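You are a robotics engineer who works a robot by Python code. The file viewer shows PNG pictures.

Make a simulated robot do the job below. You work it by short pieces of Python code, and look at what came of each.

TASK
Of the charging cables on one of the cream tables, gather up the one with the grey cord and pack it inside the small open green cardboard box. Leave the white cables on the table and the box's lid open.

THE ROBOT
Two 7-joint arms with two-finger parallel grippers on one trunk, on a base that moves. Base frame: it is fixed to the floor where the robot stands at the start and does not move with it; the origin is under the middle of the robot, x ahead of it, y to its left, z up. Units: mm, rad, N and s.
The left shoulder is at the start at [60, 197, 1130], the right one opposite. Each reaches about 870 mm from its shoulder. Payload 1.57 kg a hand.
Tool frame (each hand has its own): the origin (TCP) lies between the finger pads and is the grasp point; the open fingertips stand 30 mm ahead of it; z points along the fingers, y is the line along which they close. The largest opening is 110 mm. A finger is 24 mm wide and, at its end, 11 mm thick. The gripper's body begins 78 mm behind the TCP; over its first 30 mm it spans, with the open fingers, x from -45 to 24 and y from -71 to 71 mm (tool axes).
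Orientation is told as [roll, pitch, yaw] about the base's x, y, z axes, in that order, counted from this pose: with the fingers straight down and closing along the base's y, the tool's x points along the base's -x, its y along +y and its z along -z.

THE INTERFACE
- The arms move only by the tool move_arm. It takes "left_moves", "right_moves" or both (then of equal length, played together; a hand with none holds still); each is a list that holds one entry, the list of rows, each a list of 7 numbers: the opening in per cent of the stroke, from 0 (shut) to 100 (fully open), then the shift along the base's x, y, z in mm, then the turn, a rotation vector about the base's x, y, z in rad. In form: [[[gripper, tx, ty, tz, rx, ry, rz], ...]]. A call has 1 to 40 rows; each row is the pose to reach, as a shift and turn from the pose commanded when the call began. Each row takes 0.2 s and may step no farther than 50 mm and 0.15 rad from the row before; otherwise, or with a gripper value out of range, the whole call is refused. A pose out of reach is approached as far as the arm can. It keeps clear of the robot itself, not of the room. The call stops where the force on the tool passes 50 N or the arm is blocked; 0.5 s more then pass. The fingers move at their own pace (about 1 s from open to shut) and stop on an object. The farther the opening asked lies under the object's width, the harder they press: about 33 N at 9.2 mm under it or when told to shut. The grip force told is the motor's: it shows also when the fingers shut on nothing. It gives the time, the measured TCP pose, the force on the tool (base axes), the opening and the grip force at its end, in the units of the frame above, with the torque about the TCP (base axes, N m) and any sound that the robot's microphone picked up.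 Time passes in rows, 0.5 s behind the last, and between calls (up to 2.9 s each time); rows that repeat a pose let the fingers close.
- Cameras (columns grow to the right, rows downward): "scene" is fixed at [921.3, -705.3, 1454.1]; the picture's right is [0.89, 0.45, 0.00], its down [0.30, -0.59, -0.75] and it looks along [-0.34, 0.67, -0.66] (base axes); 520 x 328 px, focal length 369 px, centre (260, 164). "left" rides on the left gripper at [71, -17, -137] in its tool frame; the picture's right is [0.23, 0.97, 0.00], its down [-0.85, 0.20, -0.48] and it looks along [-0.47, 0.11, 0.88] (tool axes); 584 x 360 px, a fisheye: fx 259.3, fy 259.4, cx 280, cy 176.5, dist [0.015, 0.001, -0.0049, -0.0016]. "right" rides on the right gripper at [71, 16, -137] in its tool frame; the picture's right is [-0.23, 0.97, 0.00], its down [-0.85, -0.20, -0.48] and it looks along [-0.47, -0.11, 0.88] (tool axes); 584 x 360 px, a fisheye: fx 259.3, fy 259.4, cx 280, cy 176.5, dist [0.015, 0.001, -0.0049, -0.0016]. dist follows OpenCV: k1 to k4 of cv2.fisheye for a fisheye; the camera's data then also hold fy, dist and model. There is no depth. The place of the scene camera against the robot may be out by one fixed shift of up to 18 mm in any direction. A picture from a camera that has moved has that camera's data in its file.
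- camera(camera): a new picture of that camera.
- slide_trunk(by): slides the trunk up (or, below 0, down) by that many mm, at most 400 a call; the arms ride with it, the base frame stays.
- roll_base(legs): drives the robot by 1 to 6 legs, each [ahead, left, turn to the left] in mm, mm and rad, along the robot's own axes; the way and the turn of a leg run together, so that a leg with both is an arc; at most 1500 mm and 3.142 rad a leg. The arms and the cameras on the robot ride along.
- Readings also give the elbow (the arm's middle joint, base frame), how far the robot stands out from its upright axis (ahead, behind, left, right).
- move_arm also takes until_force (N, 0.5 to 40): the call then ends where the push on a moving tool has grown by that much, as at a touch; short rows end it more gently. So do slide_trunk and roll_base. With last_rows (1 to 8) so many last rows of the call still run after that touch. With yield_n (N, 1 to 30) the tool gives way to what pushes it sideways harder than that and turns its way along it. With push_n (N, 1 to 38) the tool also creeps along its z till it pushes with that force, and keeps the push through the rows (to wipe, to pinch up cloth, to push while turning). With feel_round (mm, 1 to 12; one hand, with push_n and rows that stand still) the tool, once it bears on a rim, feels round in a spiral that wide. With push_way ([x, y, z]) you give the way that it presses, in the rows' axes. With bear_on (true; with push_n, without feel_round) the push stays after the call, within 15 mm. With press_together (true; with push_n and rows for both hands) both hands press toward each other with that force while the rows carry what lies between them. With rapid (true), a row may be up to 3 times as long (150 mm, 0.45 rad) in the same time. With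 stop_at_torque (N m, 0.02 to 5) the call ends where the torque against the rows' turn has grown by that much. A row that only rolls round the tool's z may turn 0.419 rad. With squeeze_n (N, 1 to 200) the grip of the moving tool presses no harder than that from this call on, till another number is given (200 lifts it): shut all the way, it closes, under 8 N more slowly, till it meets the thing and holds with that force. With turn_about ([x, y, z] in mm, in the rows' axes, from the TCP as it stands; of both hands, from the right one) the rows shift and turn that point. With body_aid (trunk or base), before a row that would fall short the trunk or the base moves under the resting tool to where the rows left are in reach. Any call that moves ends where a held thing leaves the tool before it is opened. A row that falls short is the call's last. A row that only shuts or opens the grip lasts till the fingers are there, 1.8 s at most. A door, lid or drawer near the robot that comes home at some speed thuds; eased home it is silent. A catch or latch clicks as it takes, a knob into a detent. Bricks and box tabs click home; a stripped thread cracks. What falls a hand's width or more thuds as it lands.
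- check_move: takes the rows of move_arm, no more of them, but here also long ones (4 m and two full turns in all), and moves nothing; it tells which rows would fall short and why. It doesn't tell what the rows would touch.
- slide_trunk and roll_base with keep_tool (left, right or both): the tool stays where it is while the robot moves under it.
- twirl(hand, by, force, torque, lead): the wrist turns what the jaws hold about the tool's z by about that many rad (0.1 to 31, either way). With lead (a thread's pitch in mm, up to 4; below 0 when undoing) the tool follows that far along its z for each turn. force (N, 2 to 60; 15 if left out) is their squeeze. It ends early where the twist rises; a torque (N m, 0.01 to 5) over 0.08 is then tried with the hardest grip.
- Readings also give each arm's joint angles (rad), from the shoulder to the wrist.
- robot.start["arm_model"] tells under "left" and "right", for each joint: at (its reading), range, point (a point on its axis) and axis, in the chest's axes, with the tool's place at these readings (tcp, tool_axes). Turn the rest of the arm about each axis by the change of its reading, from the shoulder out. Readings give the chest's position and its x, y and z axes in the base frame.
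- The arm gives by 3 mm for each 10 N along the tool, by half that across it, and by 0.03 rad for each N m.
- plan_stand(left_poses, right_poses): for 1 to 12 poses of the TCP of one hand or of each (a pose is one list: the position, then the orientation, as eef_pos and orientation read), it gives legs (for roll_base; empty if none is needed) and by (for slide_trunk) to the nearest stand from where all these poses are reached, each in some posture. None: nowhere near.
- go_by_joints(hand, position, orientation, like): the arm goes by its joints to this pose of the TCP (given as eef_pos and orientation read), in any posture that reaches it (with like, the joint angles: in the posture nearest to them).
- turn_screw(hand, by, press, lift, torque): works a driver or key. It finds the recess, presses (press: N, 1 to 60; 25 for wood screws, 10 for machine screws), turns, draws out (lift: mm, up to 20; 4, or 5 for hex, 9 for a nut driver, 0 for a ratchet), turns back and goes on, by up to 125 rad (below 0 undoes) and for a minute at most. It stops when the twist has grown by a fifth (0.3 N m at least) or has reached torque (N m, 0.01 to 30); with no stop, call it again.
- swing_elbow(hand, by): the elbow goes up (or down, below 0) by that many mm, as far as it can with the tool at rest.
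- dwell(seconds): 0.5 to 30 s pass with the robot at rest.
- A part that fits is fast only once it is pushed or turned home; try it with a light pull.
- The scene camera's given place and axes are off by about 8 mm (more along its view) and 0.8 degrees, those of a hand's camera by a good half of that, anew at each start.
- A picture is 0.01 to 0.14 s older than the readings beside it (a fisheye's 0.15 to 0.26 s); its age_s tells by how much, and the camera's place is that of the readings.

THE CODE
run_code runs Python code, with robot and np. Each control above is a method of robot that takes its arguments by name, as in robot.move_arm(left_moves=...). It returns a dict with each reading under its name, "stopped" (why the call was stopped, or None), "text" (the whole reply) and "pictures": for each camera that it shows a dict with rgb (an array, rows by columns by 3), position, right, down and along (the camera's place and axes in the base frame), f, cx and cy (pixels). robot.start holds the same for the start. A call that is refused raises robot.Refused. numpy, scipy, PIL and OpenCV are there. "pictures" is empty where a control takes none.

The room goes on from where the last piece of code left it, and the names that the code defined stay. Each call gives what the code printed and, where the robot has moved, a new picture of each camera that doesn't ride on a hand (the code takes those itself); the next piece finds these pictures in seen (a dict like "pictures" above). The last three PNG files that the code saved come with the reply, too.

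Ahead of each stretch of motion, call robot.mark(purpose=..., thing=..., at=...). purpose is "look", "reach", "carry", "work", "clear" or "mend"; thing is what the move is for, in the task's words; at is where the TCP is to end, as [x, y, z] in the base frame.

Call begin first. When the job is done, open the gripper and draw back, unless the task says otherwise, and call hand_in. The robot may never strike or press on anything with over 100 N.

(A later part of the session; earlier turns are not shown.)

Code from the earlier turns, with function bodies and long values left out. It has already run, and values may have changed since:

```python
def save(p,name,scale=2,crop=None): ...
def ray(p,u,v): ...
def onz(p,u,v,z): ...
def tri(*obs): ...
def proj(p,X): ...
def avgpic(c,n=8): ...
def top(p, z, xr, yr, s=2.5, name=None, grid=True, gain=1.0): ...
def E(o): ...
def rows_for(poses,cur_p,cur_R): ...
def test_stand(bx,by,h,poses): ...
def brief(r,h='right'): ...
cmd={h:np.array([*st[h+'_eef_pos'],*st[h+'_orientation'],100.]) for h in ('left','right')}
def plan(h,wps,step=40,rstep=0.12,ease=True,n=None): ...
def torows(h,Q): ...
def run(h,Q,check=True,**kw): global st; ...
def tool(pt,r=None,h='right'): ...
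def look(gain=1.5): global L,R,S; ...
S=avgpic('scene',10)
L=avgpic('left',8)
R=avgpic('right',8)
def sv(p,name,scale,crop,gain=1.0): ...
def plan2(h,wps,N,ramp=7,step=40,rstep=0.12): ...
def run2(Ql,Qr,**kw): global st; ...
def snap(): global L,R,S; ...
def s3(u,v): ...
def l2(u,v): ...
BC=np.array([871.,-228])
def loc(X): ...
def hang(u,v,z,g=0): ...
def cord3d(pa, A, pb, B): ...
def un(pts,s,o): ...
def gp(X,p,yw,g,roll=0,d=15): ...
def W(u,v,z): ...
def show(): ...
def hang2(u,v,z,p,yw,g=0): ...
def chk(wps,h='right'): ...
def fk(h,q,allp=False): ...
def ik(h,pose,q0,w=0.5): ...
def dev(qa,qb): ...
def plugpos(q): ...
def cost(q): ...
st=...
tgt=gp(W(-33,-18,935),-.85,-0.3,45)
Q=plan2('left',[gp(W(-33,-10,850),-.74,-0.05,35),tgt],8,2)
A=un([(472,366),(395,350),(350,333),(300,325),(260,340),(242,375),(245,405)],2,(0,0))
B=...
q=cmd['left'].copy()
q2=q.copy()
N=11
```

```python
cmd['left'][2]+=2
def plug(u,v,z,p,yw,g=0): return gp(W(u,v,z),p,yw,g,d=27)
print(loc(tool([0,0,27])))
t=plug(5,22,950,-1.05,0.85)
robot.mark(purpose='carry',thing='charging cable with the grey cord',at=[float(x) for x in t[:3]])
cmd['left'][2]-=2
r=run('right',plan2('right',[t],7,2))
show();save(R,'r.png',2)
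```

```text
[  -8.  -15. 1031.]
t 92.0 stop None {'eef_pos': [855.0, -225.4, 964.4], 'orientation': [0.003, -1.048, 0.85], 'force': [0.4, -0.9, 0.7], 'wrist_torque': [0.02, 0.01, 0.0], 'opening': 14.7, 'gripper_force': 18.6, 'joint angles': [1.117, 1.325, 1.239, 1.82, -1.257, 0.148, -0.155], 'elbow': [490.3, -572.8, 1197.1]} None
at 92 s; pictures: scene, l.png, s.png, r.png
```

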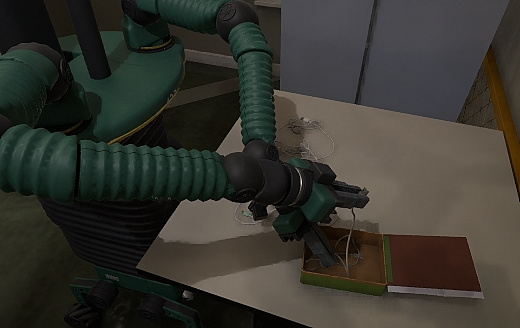

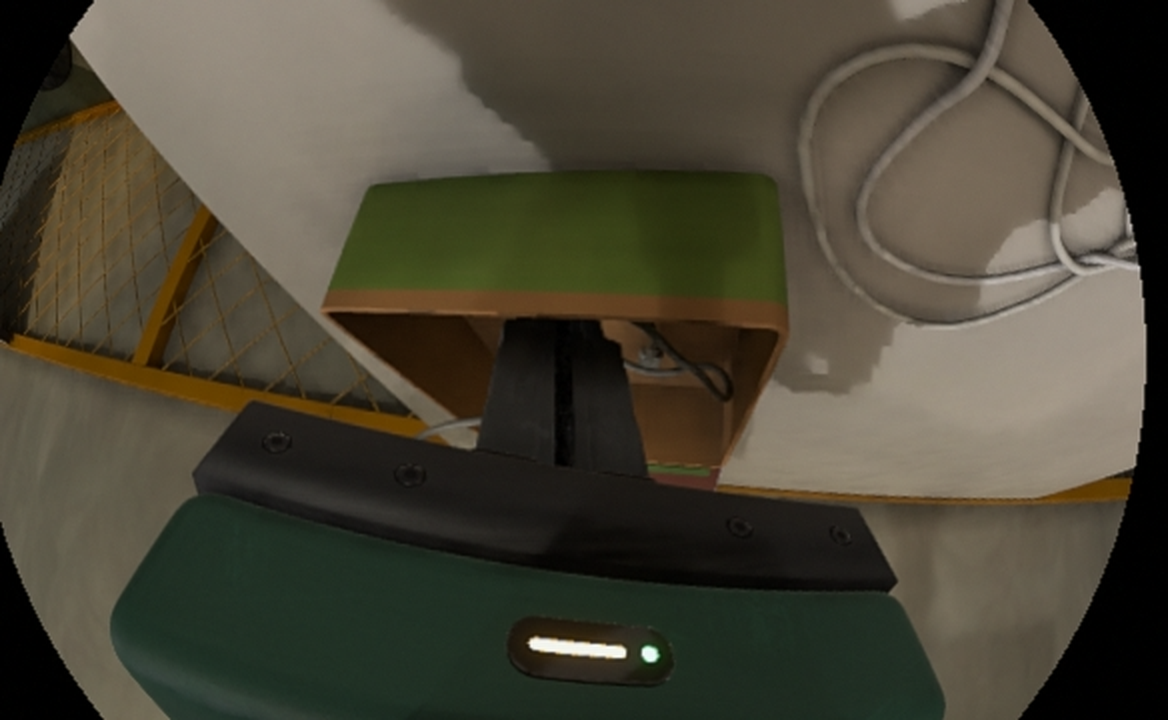

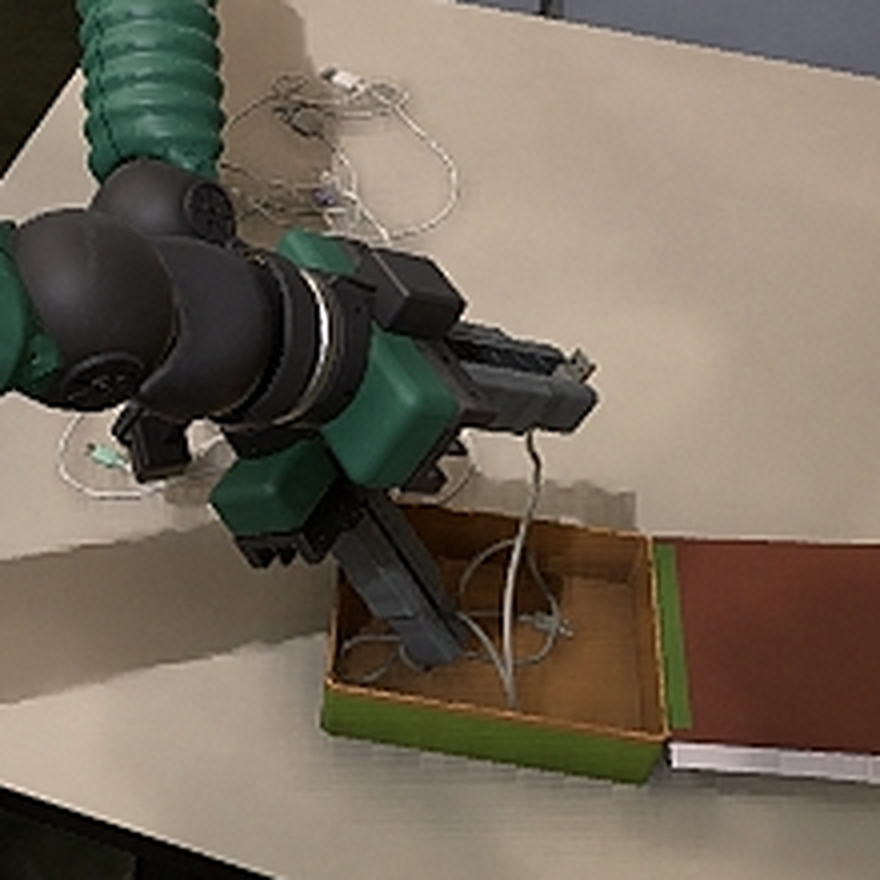

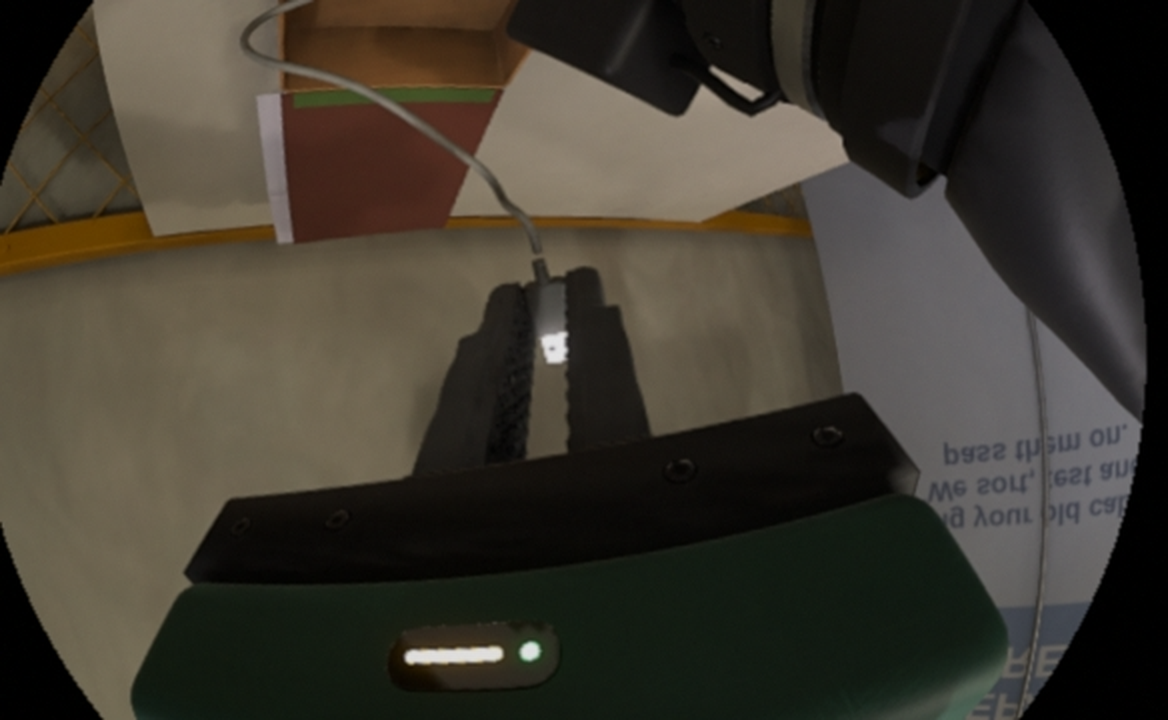

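```python
A=un([(305,2),(270,14),(250,27),(243,42),(258,57),(300,69),(350,85),(400,110),(450,145),(488,175),(505,202),(528,225),(540,262)],2,(0,0))
B=un([(460,615),(480,632),(498,662),(507,690),(513,708),(510,680),(507,630),(512,570),(525,520),(537,480),(533,450),(530,432)],4,(220,100))
X=cord3d(R,A,S,B);print(np.cumsum(np.linalg.norm(np.diff(X,axis=0),axis=1)).round())
print(loc(tool([-12,0,15],h='left')),loc(tool([0,0,27])),st['left_force'])
```

```text
[([895.0, -279.0, 814.0], [9.0, -56.0, 814.0], 2.2)]
[([895.0, -291.0, 826.0], [6.0, -67.0, 826.0], 5.5)]
[([895.0, -298.0, 835.0], [4.0, -73.0, 835.0], 6.4)]
[([895.0, -301.0, 841.0], [4.0, -76.0, 841.0], 5.3)]
[([897.0, -297.0, 843.0], [6.0, -74.0, 843.0], 1.1)]
[([885.0, -285.0, 855.0], [-2.0, -59.0, 855.0], 0.0), ([890.0, -284.0, 851.0], [4.0, -59.0, 851.0], 0.1)]
[([883.0, -268.0, 862.0], [0.0, -42.0, 862.0], 0.1)]
[([878.0, -252.0, 873.0], [0.0, -25.0, 873.0], 0.4)]
[([875.0, -236.0, 886.0], [2.0, -8.0, 886.0], 0.5)]
[([874.0, -222.0, 898.0], [4.0, 5.0, 898.0], 0.3)]
[([874.0, -217.0, 908.0], [6.0, 10.0, 908.0], 0.2)]
[([870.0, -212.0, 918.0], [3.0, 16.0, 918.0], 0.1)]
[([866.0, -213.0, 933.0], [-1.0, 16.0, 933.0], 0.1)]
[ 17.  28.  35.  39.  60.  78.  98. 120. 138. 149. 161. 177.]
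[-26. -14. 805.] [  5.  20. 951.] [0.1, 1.6, 7.5]
at 92 s; pictures: none, as the robot has not moved
```

```python
robot.mark(purpose='work',thing='charging cable with the grey cord',at=[float(x) for x in gp(W(-30,24,800),-.6,.18,0)[:3]])
N=7
r=run2(plan2('left',[gp(W(-36,-9,802),-.7,-.1,0),gp(W(-30,24,800),-.6,.18,0)],N,1.5,step=15),plan2('right',[plug(8,48,945,-1.05,0.95)],N,2))
show();save(R,'r.png',2)
```

```text
CHECK left hand would fall short: row 6, 7 (row 6: the arm would meet the other arm; short by 4.0 mm and 0.052 rad; another posture of the arm reaches the last pose; with body_aid the robot looks for a place from which the rows are in reach)
at 92 s; pictures: scene, l.png, s.png, r.png
```

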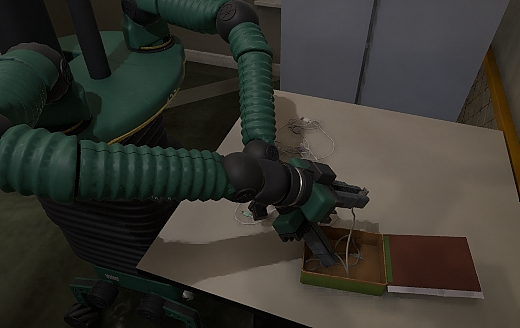

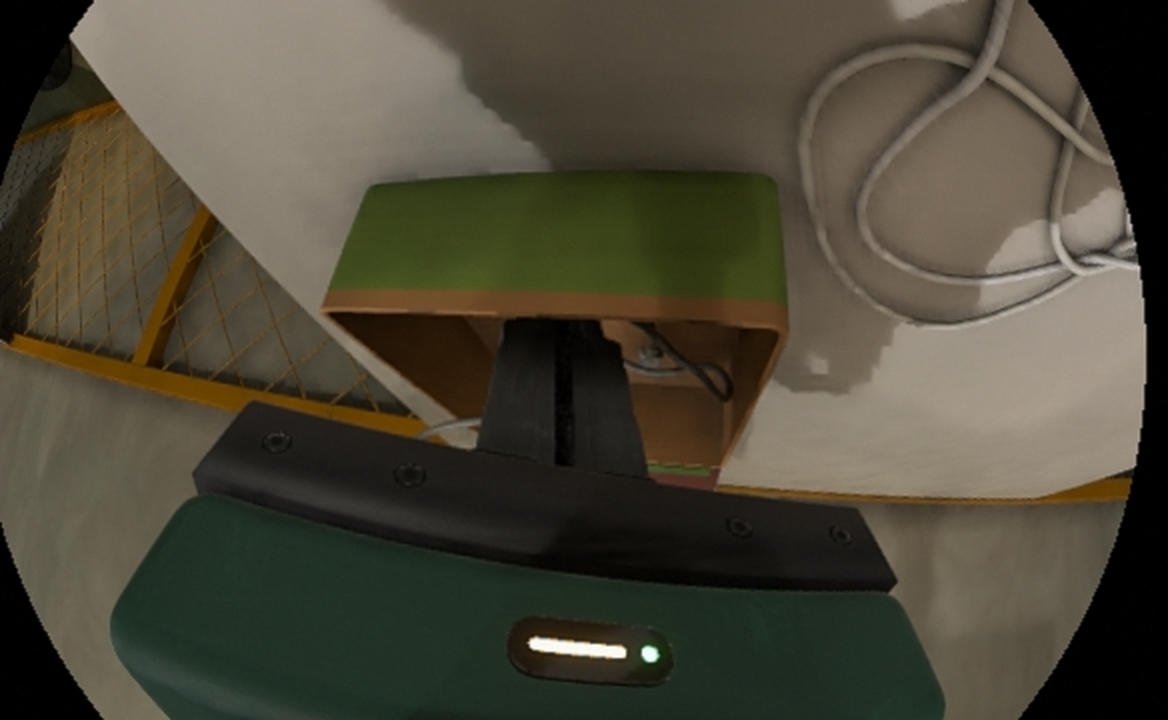

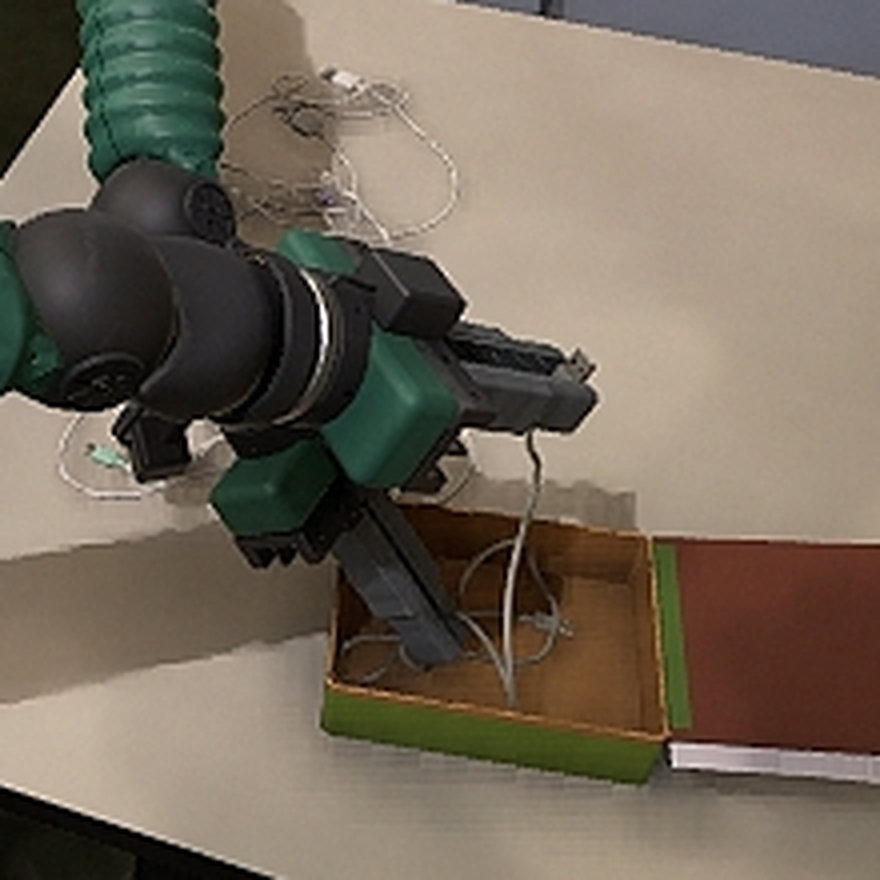

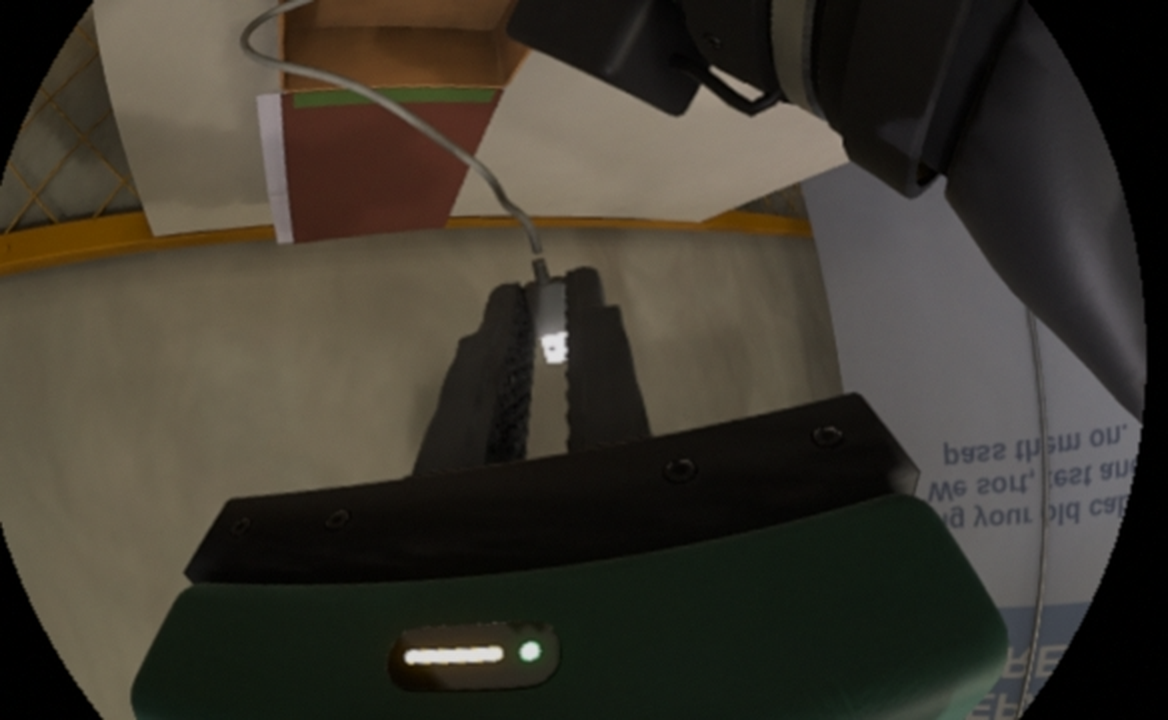

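```python
N=7
r=run2(plan2('left',[gp(W(-36,-9,802),-.7,-.1,0),gp(W(-30,26,800),-.7,.03,0)],N,1.5,step=15),plan2('right',[plug(5,50,945,-1.05,1.1)],N,2))
show();save(R,'r.png',2)
```

```text
t 93.7 stop None {'eef_pos': [827.2, -212.8, 812.6], 'orientation': [0.001, -0.694, 0.026], 'force': [0.5, -0.9, 0.2], 'wrist_torque': [-0.01, -0.01, 0.0], 'opening': 2.7, 'gripper_force': 16.4, 'joint angles': [-0.227, 1.396, 0.846, 1.243, -1.988, 0.824, 1.66], 'elbow': [505.8, -0.1, 1162.3]} None
t 93.7 stop None {'eef_pos': [850.7, -200.1, 958.5], 'orientation': [0.008, -1.048, 1.094], 'force': [0.3, 0.7, 0.2], 'wrist_torque': [-0.04, -0.01, 0.01], 'opening': 14.7, 'gripper_force': 19.5, 'joint angles': [1.093, 1.656, 1.513, 1.63, -1.073, 0.579, -0.693], 'elbow': [500.4, -571.0, 1103.4]} None
at 94 s; pictures: scene, l.png, s.png, r.png
```

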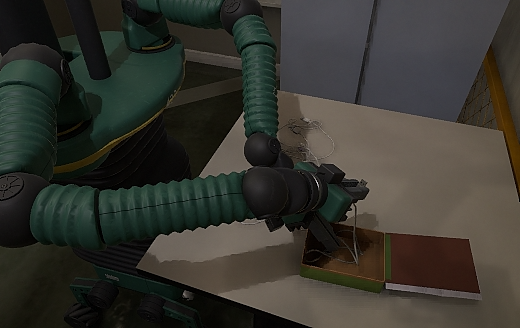

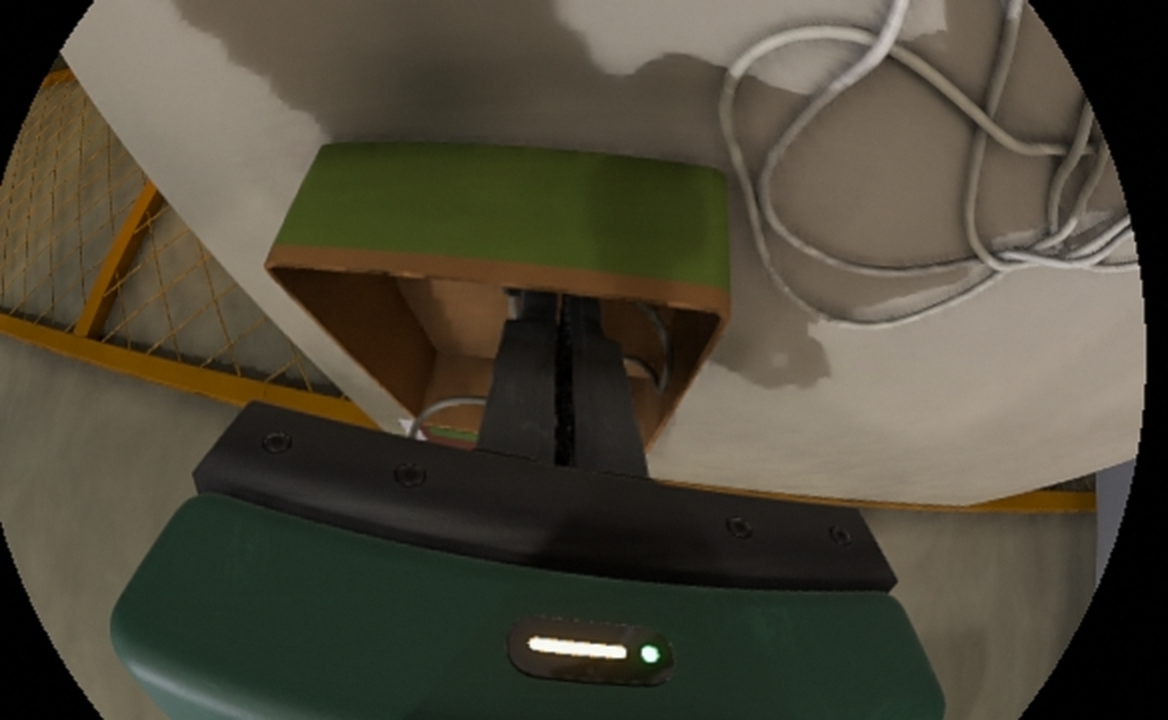

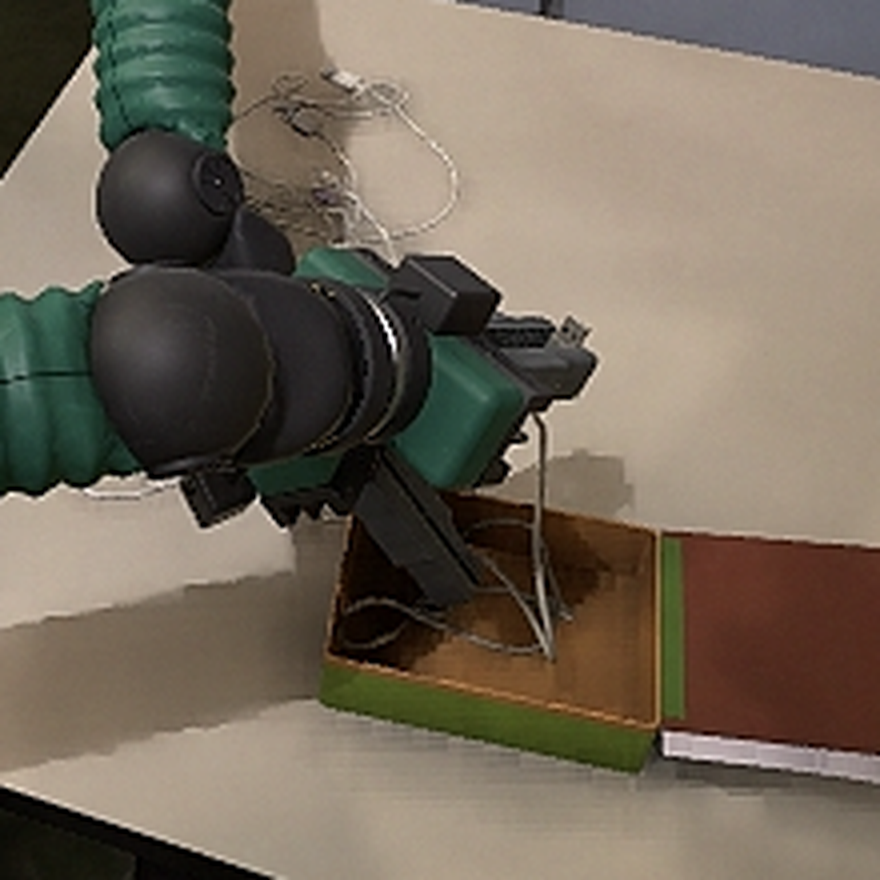

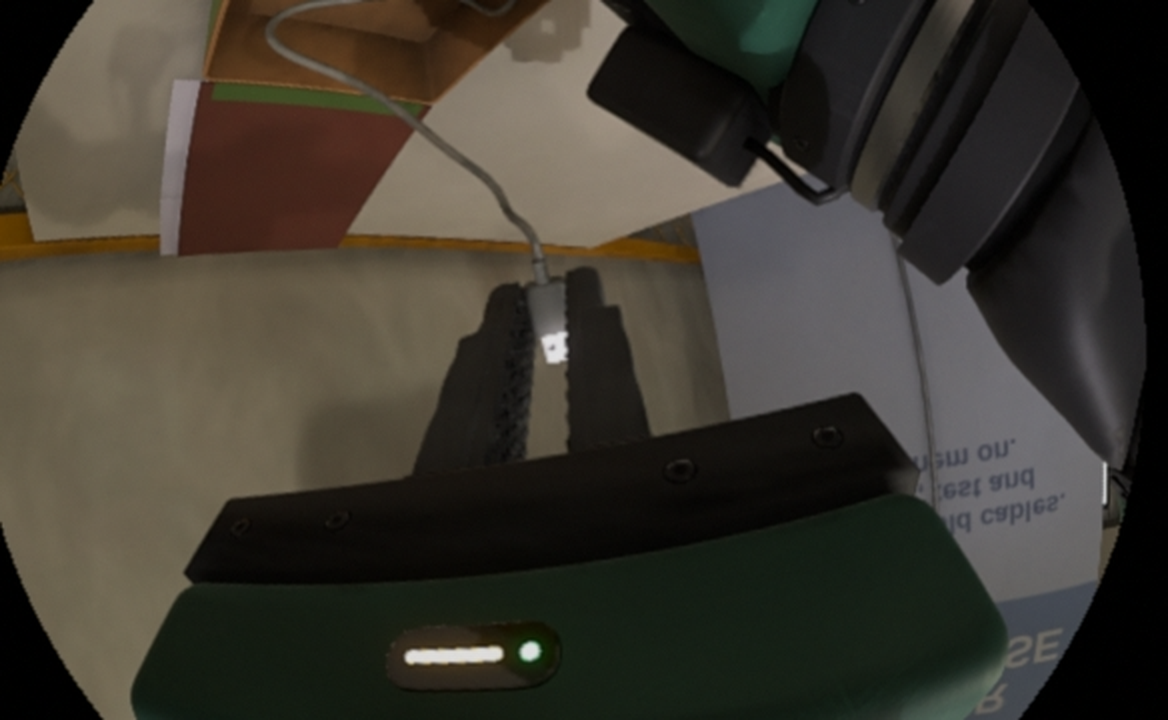

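```python
def s4(u,v): return un([(u,v)],4,(220,100))[0]
nl,nr,fr=[onz(S,*s4(*p),817) for p in ((327,654),(659,725),(660,531))];print(nl,nr,fr)
BC0=BC.copy();BC=((nl+fr)/2)[:2];U=(nr-nl)[:2];U/=np.linalg.norm(U);V=np.array([-U[1],U[0]]);print(BC,np.arctan2(U[1],U[0]))
A=un([(330,2),(290,12),(270,30),(280,50),(320,68),(370,92),(420,128),(470,165),(500,195),(540,262)],2,(0,0))
B=un([(480,552),(510,585),(535,625),(548,650),(553,660),(547,630),(540,580),(541,520),(544,460),(540,415)],4,(220,100))
X=cord3d(R,A,S,B)
print(loc(tool([-12,0,15],h='left')),loc(tool([0,0,15],h='left')),loc(tool([0,0,27])))
```

```text
[ 804.08340728 -291.28361252  817.        ] [ 960.97859832 -255.97075162  817.        ] [ 935.06709895 -138.82315561  817.        ]
[ 869.57525312 -215.05338407] 0.22138386042178163
[([904.0, -232.0, 802.0], [30.0, -24.0, 802.0], 0.0), ([905.0, -232.0, 802.0], [31.0, -24.0, 802.0], 0.1)]
[([905.0, -248.0, 818.0], [28.0, -40.0, 818.0], 3.3)]
[([906.0, -256.0, 829.0], [26.0, -48.0, 829.0], 3.0)]
[([903.0, -255.0, 838.0], [24.0, -46.0, 838.0], 0.0), ([905.0, -254.0, 836.0], [26.0, -46.0, 836.0], 0.1)]
[([885.0, -250.0, 857.0], [8.0, -37.0, 857.0], 0.3), ([896.0, -243.0, 846.0], [20.0, -33.0, 846.0], 0.5)]
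[([862.0, -249.0, 881.0], [-15.0, -31.0, 881.0], 0.2), ([888.0, -228.0, 858.0], [15.0, -17.0, 858.0], 0.5)]
[([881.0, -212.0, 873.0], [12.0, 0.0, 873.0], 0.1)]
[([875.0, -196.0, 887.0], [9.0, 17.0, 887.0], 0.3)]
[([870.0, -188.0, 899.0], [7.0, 26.0, 899.0], 0.5)]
[([863.0, -188.0, 925.0], [-0.0, 28.0, 925.0], 4.2)]
[-22.   8. 809.] [-31.  10. 801.] [ -0.  37. 945.]
at 94 s; pictures: none, as the robot has not moved
```

```python
q=cmd['left'].copy();q[6]=16
ax=E(q[3:6]).apply([0,0,-1.])
w1=q.copy();w1[:3]-=ax*42;w1[1]+=4
w2=np.array([745,-150,872,0,-.7,-.1,16]);w3=np.array([700,-80,880,0,-.7,-.1,16])
Ql=plan2('left',[w1,w2,w3],9,2)
Qr=plan2('right',[plug(-14,52,897,-.95,1.4)],5,1.5);Qr=np.vstack([np.repeat(cmd['right'][None],5,0),Qr]);Ql=np.vstack([q,Ql])
robot.mark(purpose='carry',thing='charging cable with the grey cord',at=[float(x) for x in Qr[-1][:3]])
r=run2(Ql,Qr)
show();save(R,'r.png',2)
```

```text
t 96.6 stop None {'eef_pos': [699.9, -81.0, 880.1], 'orientation': [0.001, -0.705, -0.099], 'force': [0.4, 0.0, 0.2], 'wrist_torque': [-0.04, -0.02, -0.01], 'opening': 17.7, 'gripper_force': 0.1, 'joint angles': [0.302, 0.988, 0.923, 2.143, -2.325, 0.791, 1.99], 'elbow': [453.0, 141.6, 1283.2]} None
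t 96.6 stop None {'eef_pos': [838.6, -190.2, 913.5], 'orientation': [-0.004, -0.946, 1.402], 'force': [0.3, -0.3, -0.6], 'wrist_torque': [0.02, 0.01, 0.0], 'opening': 14.7, 'gripper_force': 18.9, 'joint angles': [0.942, 1.751, 1.576, 1.346, -0.951, 0.937, -1.084], 'elbow': [530.8, -531.6, 1074.7]} None
at 97 s; pictures: scene, l.png, s.png, r.png
```

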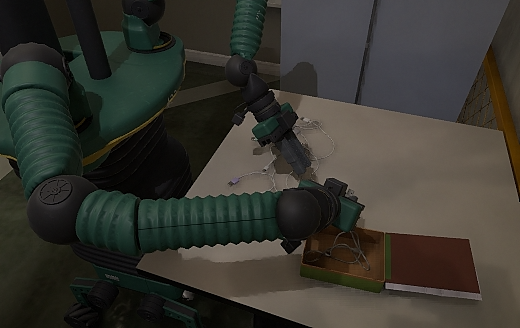

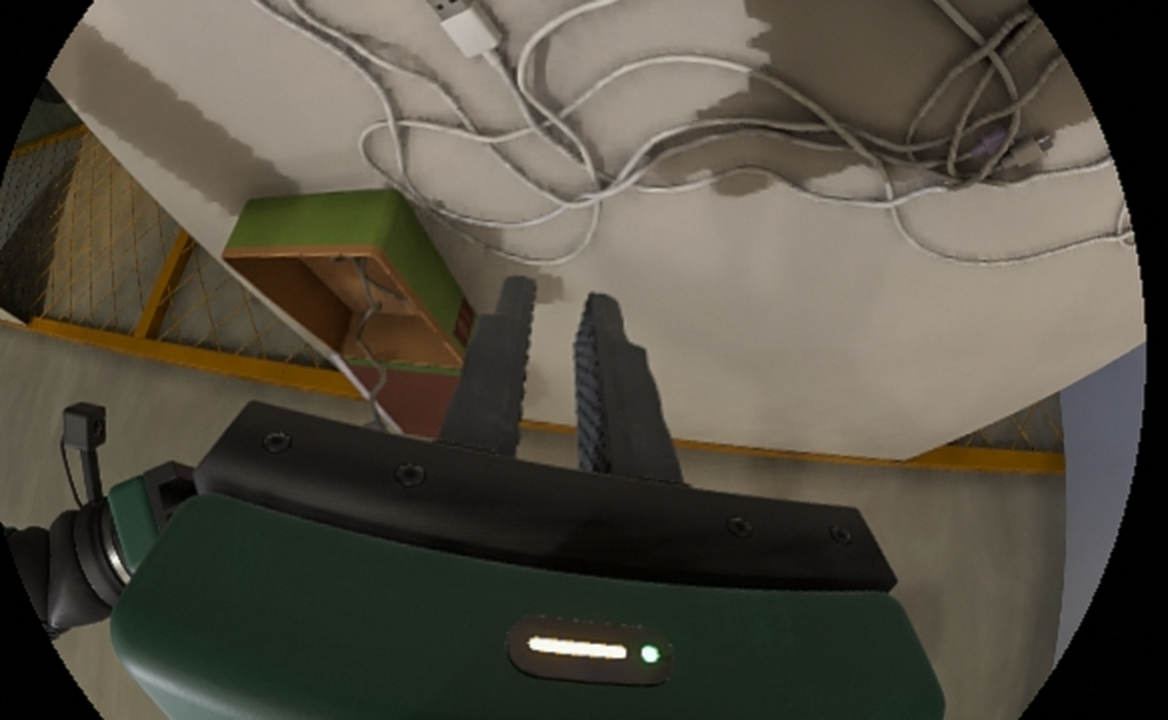

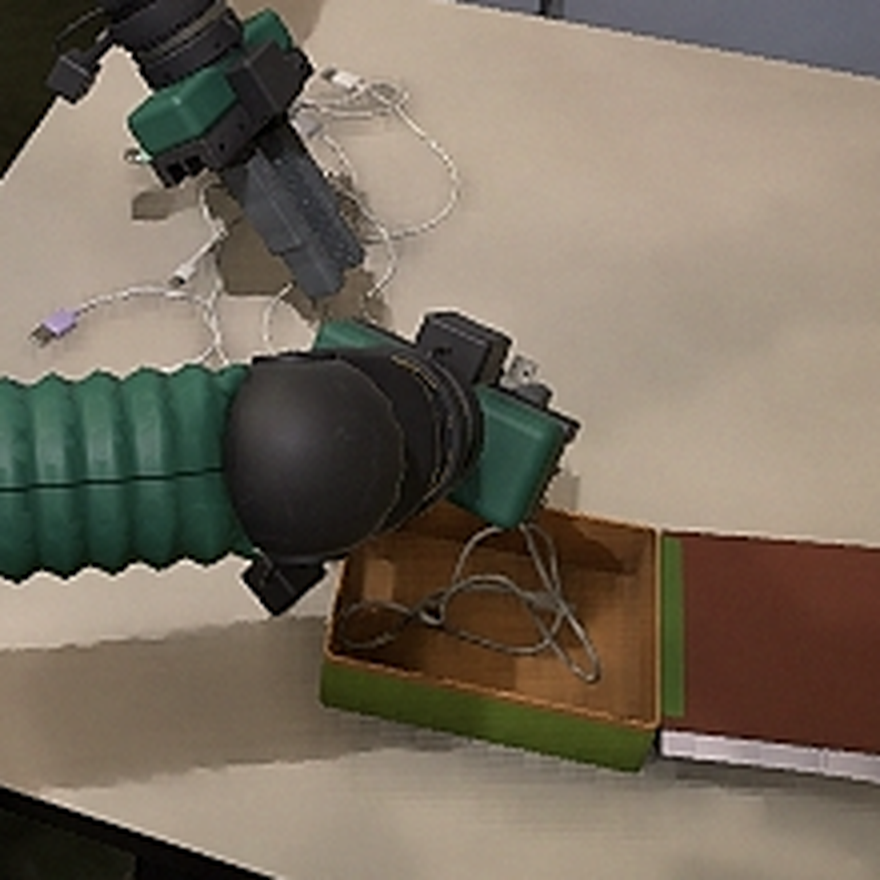

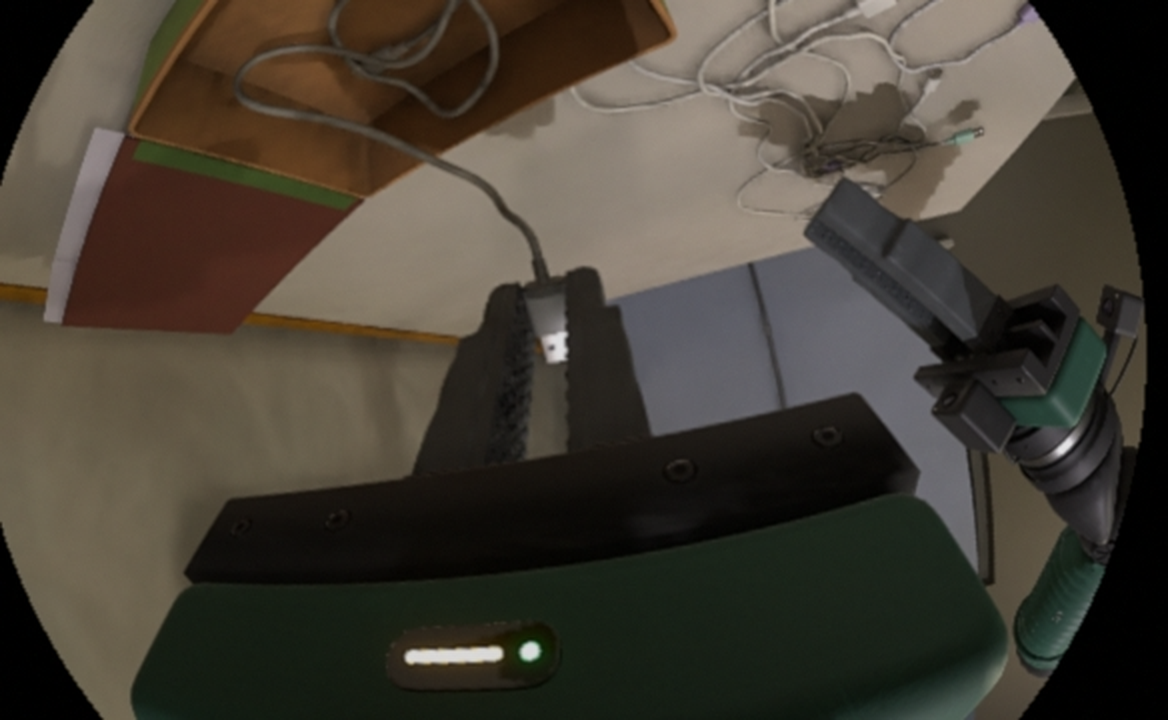

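```python
print(loc(tri((R,118,43),(S,*s4(592,680)))[0]))
t=plug(-45,22,800,-.3,2.1)
robot.mark(purpose='carry',thing='charging cable with the grey cord',at=[float(x) for x in plug(-45,22,783,-.2,2.1)[:3]])
r=run('right',plan2('right',[plug(-38,34,848,-.65,1.78),t],12,2))
show();save(R,'r.png',2)
```

```text
[ 50. -35. 802.]
t 99.3 stop None {'eef_pos': [824.0, -211.5, 825.1], 'orientation': [0.007, -0.295, 2.102], 'force': [0.4, 0.1, 1.0], 'wrist_torque': [-0.02, 0.0, 0.04], 'opening': 14.7, 'gripper_force': 19.5, 'joint angles': [0.506, 1.604, 1.363, 0.904, -1.166, 1.382, -1.569], 'elbow': [588.1, -411.3, 1113.6]} None
at 99 s; pictures: scene, l.png, s.png, r.png
```

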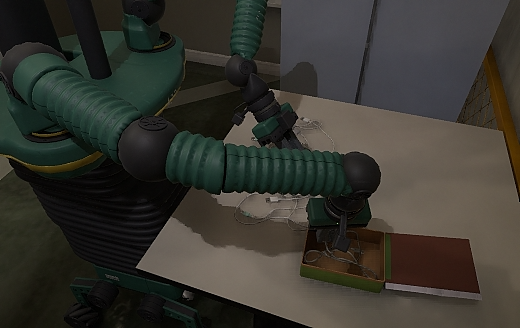

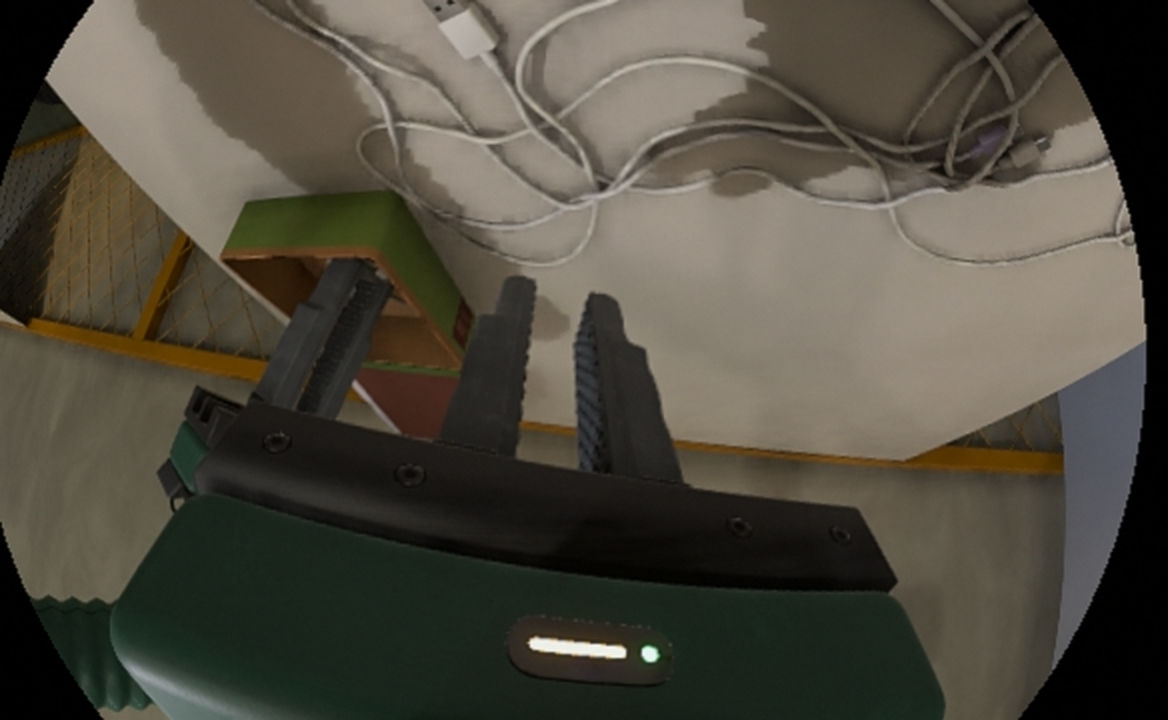

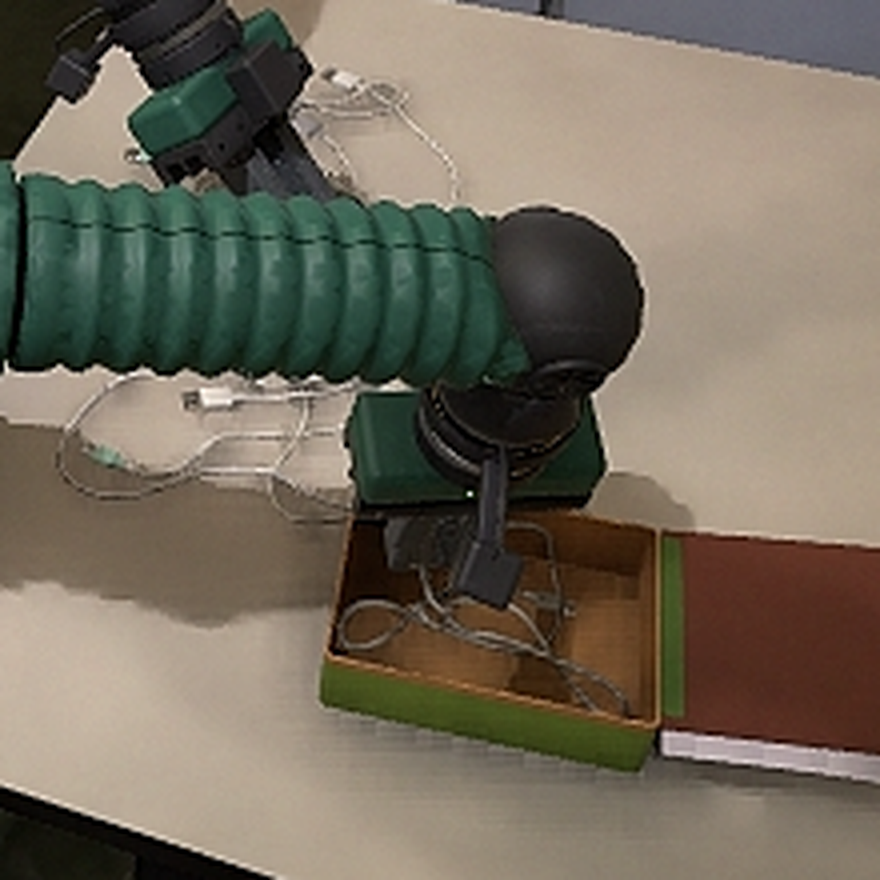

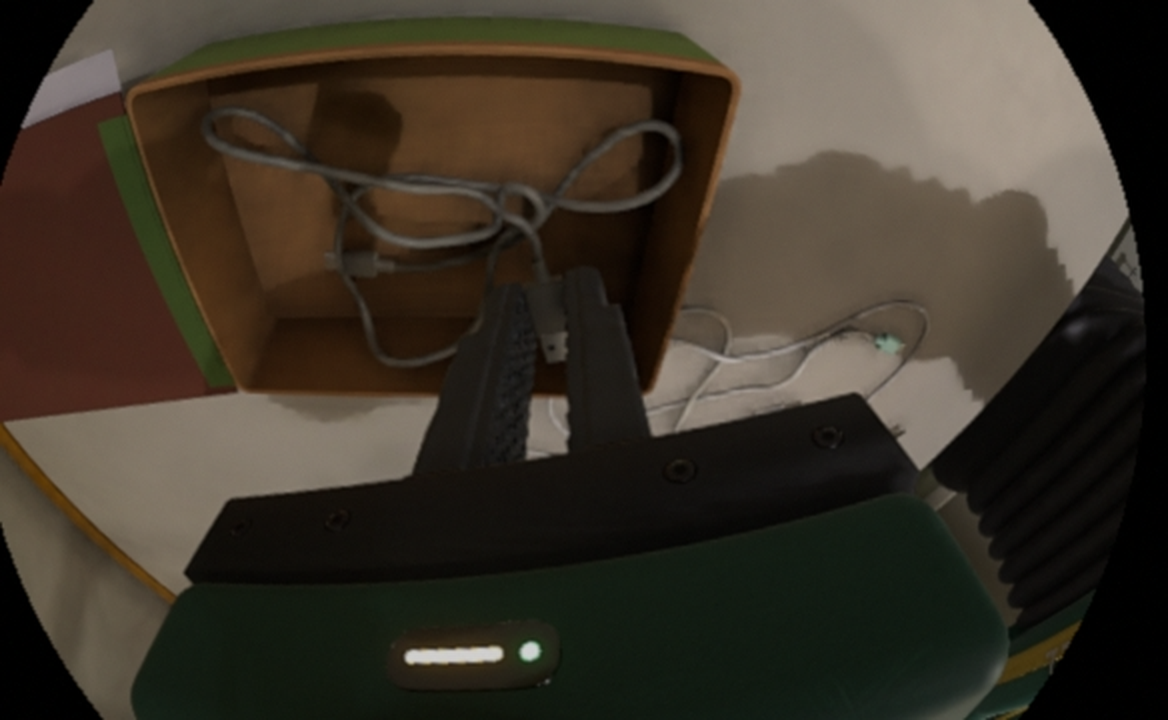

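```python
t=plug(-46,24,782,-.2,2.1)
Q=plan2('right',[t],4,1)
r=run('right',Q,until_force=3)
robot.mark(purpose='clear',thing='charging cable with the grey cord',at=[float(x) for x in cmd['right'][:3]+[0,0,60]])
q=cmd['right'].copy();q[6]=24
r=run('right',np.array([q]),check=False)
show();save(R,'r.png',2)
```

```text
t 100.6 stop None {'eef_pos': [822.5, -207.7, 809.1], 'orientation': [0.0, -0.199, 2.103], 'force': [-0.6, -0.5, 2.5], 'wrist_torque': [-0.03, -0.07, 0.01], 'opening': 14.7, 'gripper_force': 18.8, 'joint angles': [0.508, 1.602, 1.337, 0.997, -1.271, 1.33, -1.466], 'elbow': [590.3, -412.8, 1114.3]} None
t 101.2 stop None {'eef_pos': [821.4, -206.1, 808.7], 'orientation': [0.002, -0.199, 2.103], 'force': [-0.3, 0.2, 0.4], 'mean force': [0.47, -0.04, 1.27], 'wrist_torque': [-0.02, -0.01, 0.02], 'opening': 26.8, 'gripper_force': 0.0, 'joint angles': [0.506, 1.604, 1.337, 0.995, -1.271, 1.33, -1.466], 'elbow': [584.9, -412.5, 1113.3]} None
at 102 s; pictures: scene, l.png, s.png, r.png
```

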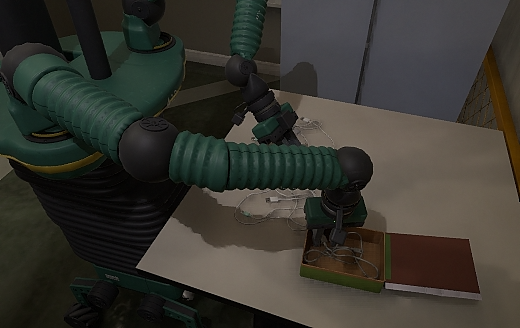

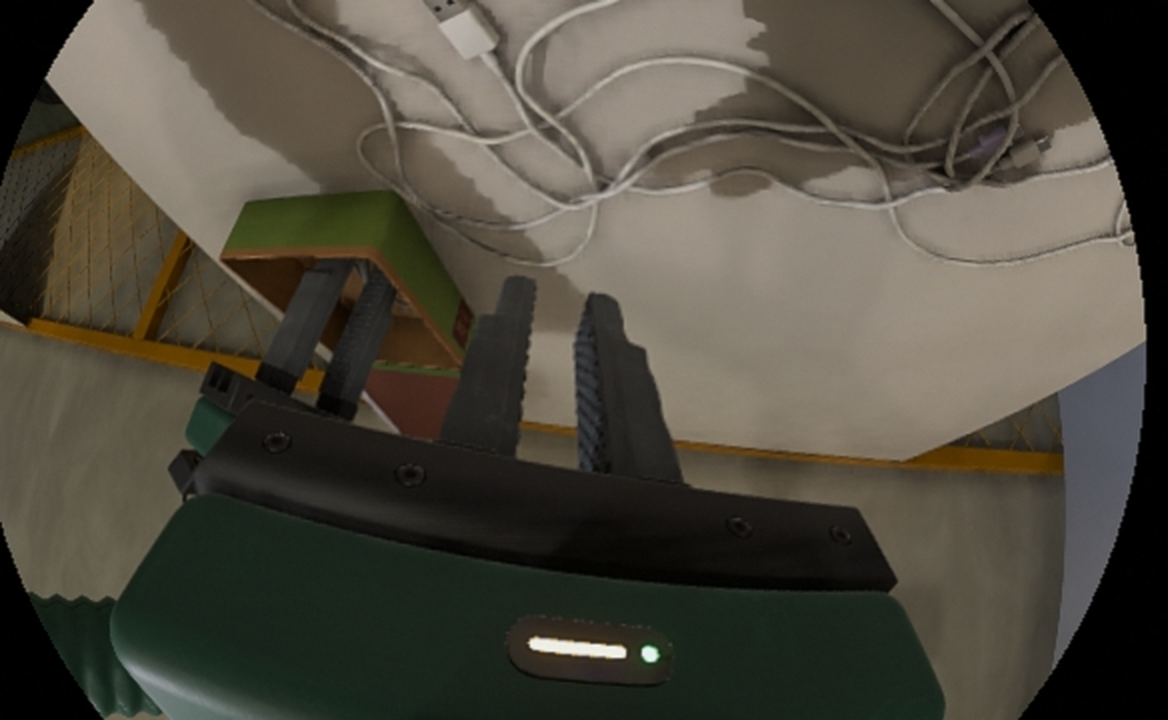

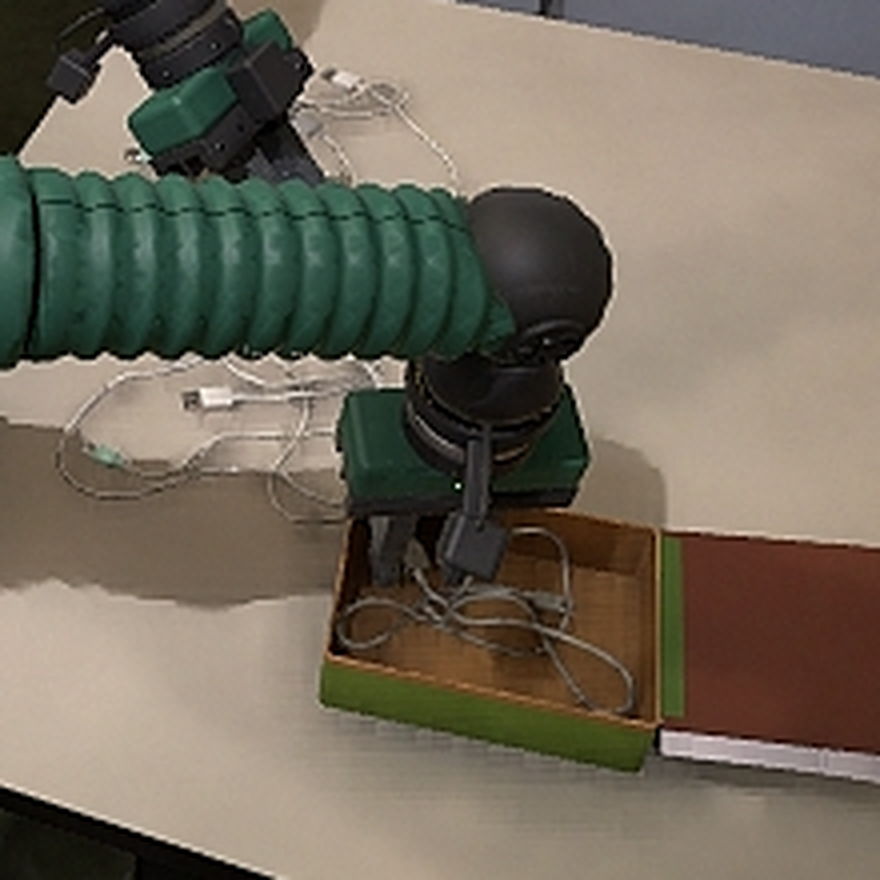

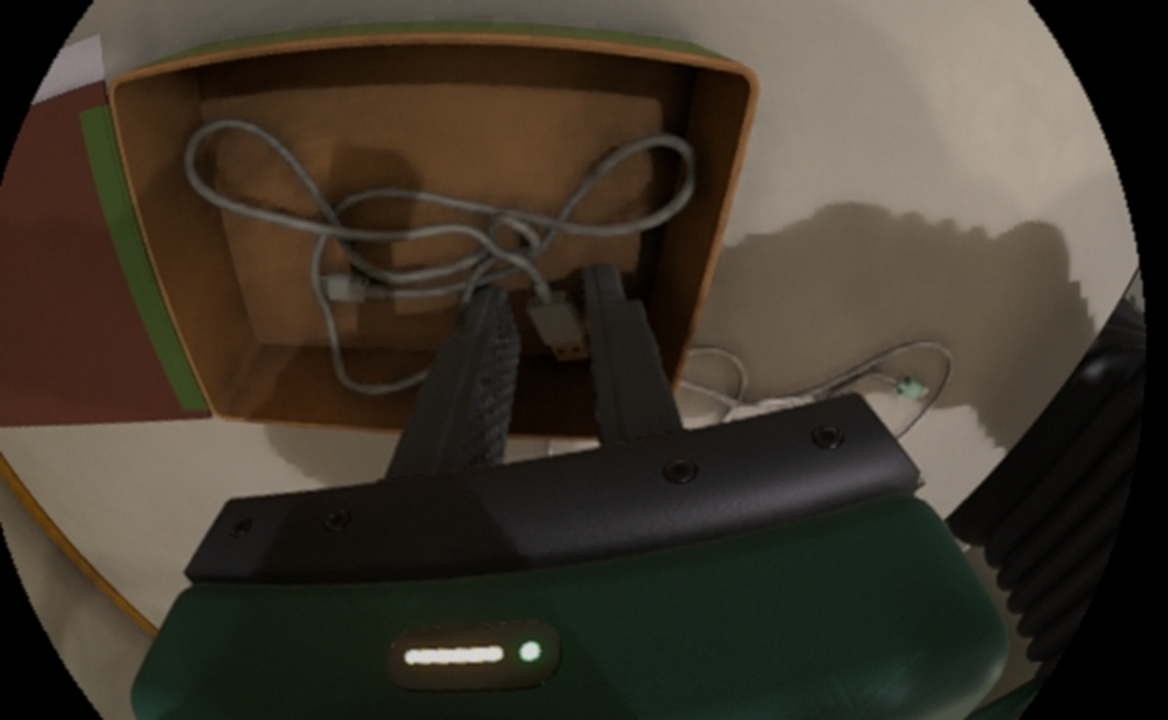

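```python
Rin=R
q=cmd['right'].copy();ax=E(q[3:6]).apply([0,0,-1.]);w1=q.copy();w1[:3]-=ax*58
t=[790,-262,915,0,-.5,1.0,70]
robot.mark(purpose='clear',thing='charging cable with the grey cord',at=t[:3])
r=run('right',plan2('right',[w1,t],14,2,step=22))
look();save(R,'r.png',2);sv(S,'s.png',9,(290,210,400,300),1.8);sv(L,'l.png',6,(100,85,260,200),1.5)
```

```text
Traceback (most recent call last):
  File "code52", line 6, in <module>
    r=run('right',plan2('right',[w1,t],14,2,step=22))
  File "code8", line 21, in run
    r=robot.move_arm(**{h+'_moves':rows},**kw);st=r
Refused: row 10 steps farther than a row can; nothing moved
at 102 s; pictures: scene
```

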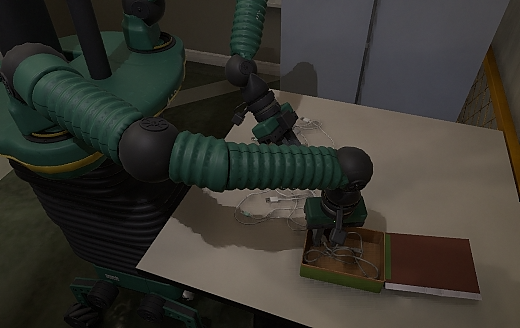

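```python
r=run('right',plan2('right',[w1,t],17,2.5,step=22))
look();save(R,'r.png',2);sv(S,'s.png',9,(290,210,400,300),1.8);sv(L,'l.png',6,(100,85,260,200),1.5)
```

```text
Traceback (most recent call last):
  File "code53", line 2, in <module>
    r=run('right',plan2('right',[w1,t],17,2.5,step=22))
  File "code8", line 21, in run
    r=robot.move_arm(**{h+'_moves':rows},**kw);st=r
Refused: row 14 steps farther than a row can; nothing moved
at 102 s; pictures: scene
```

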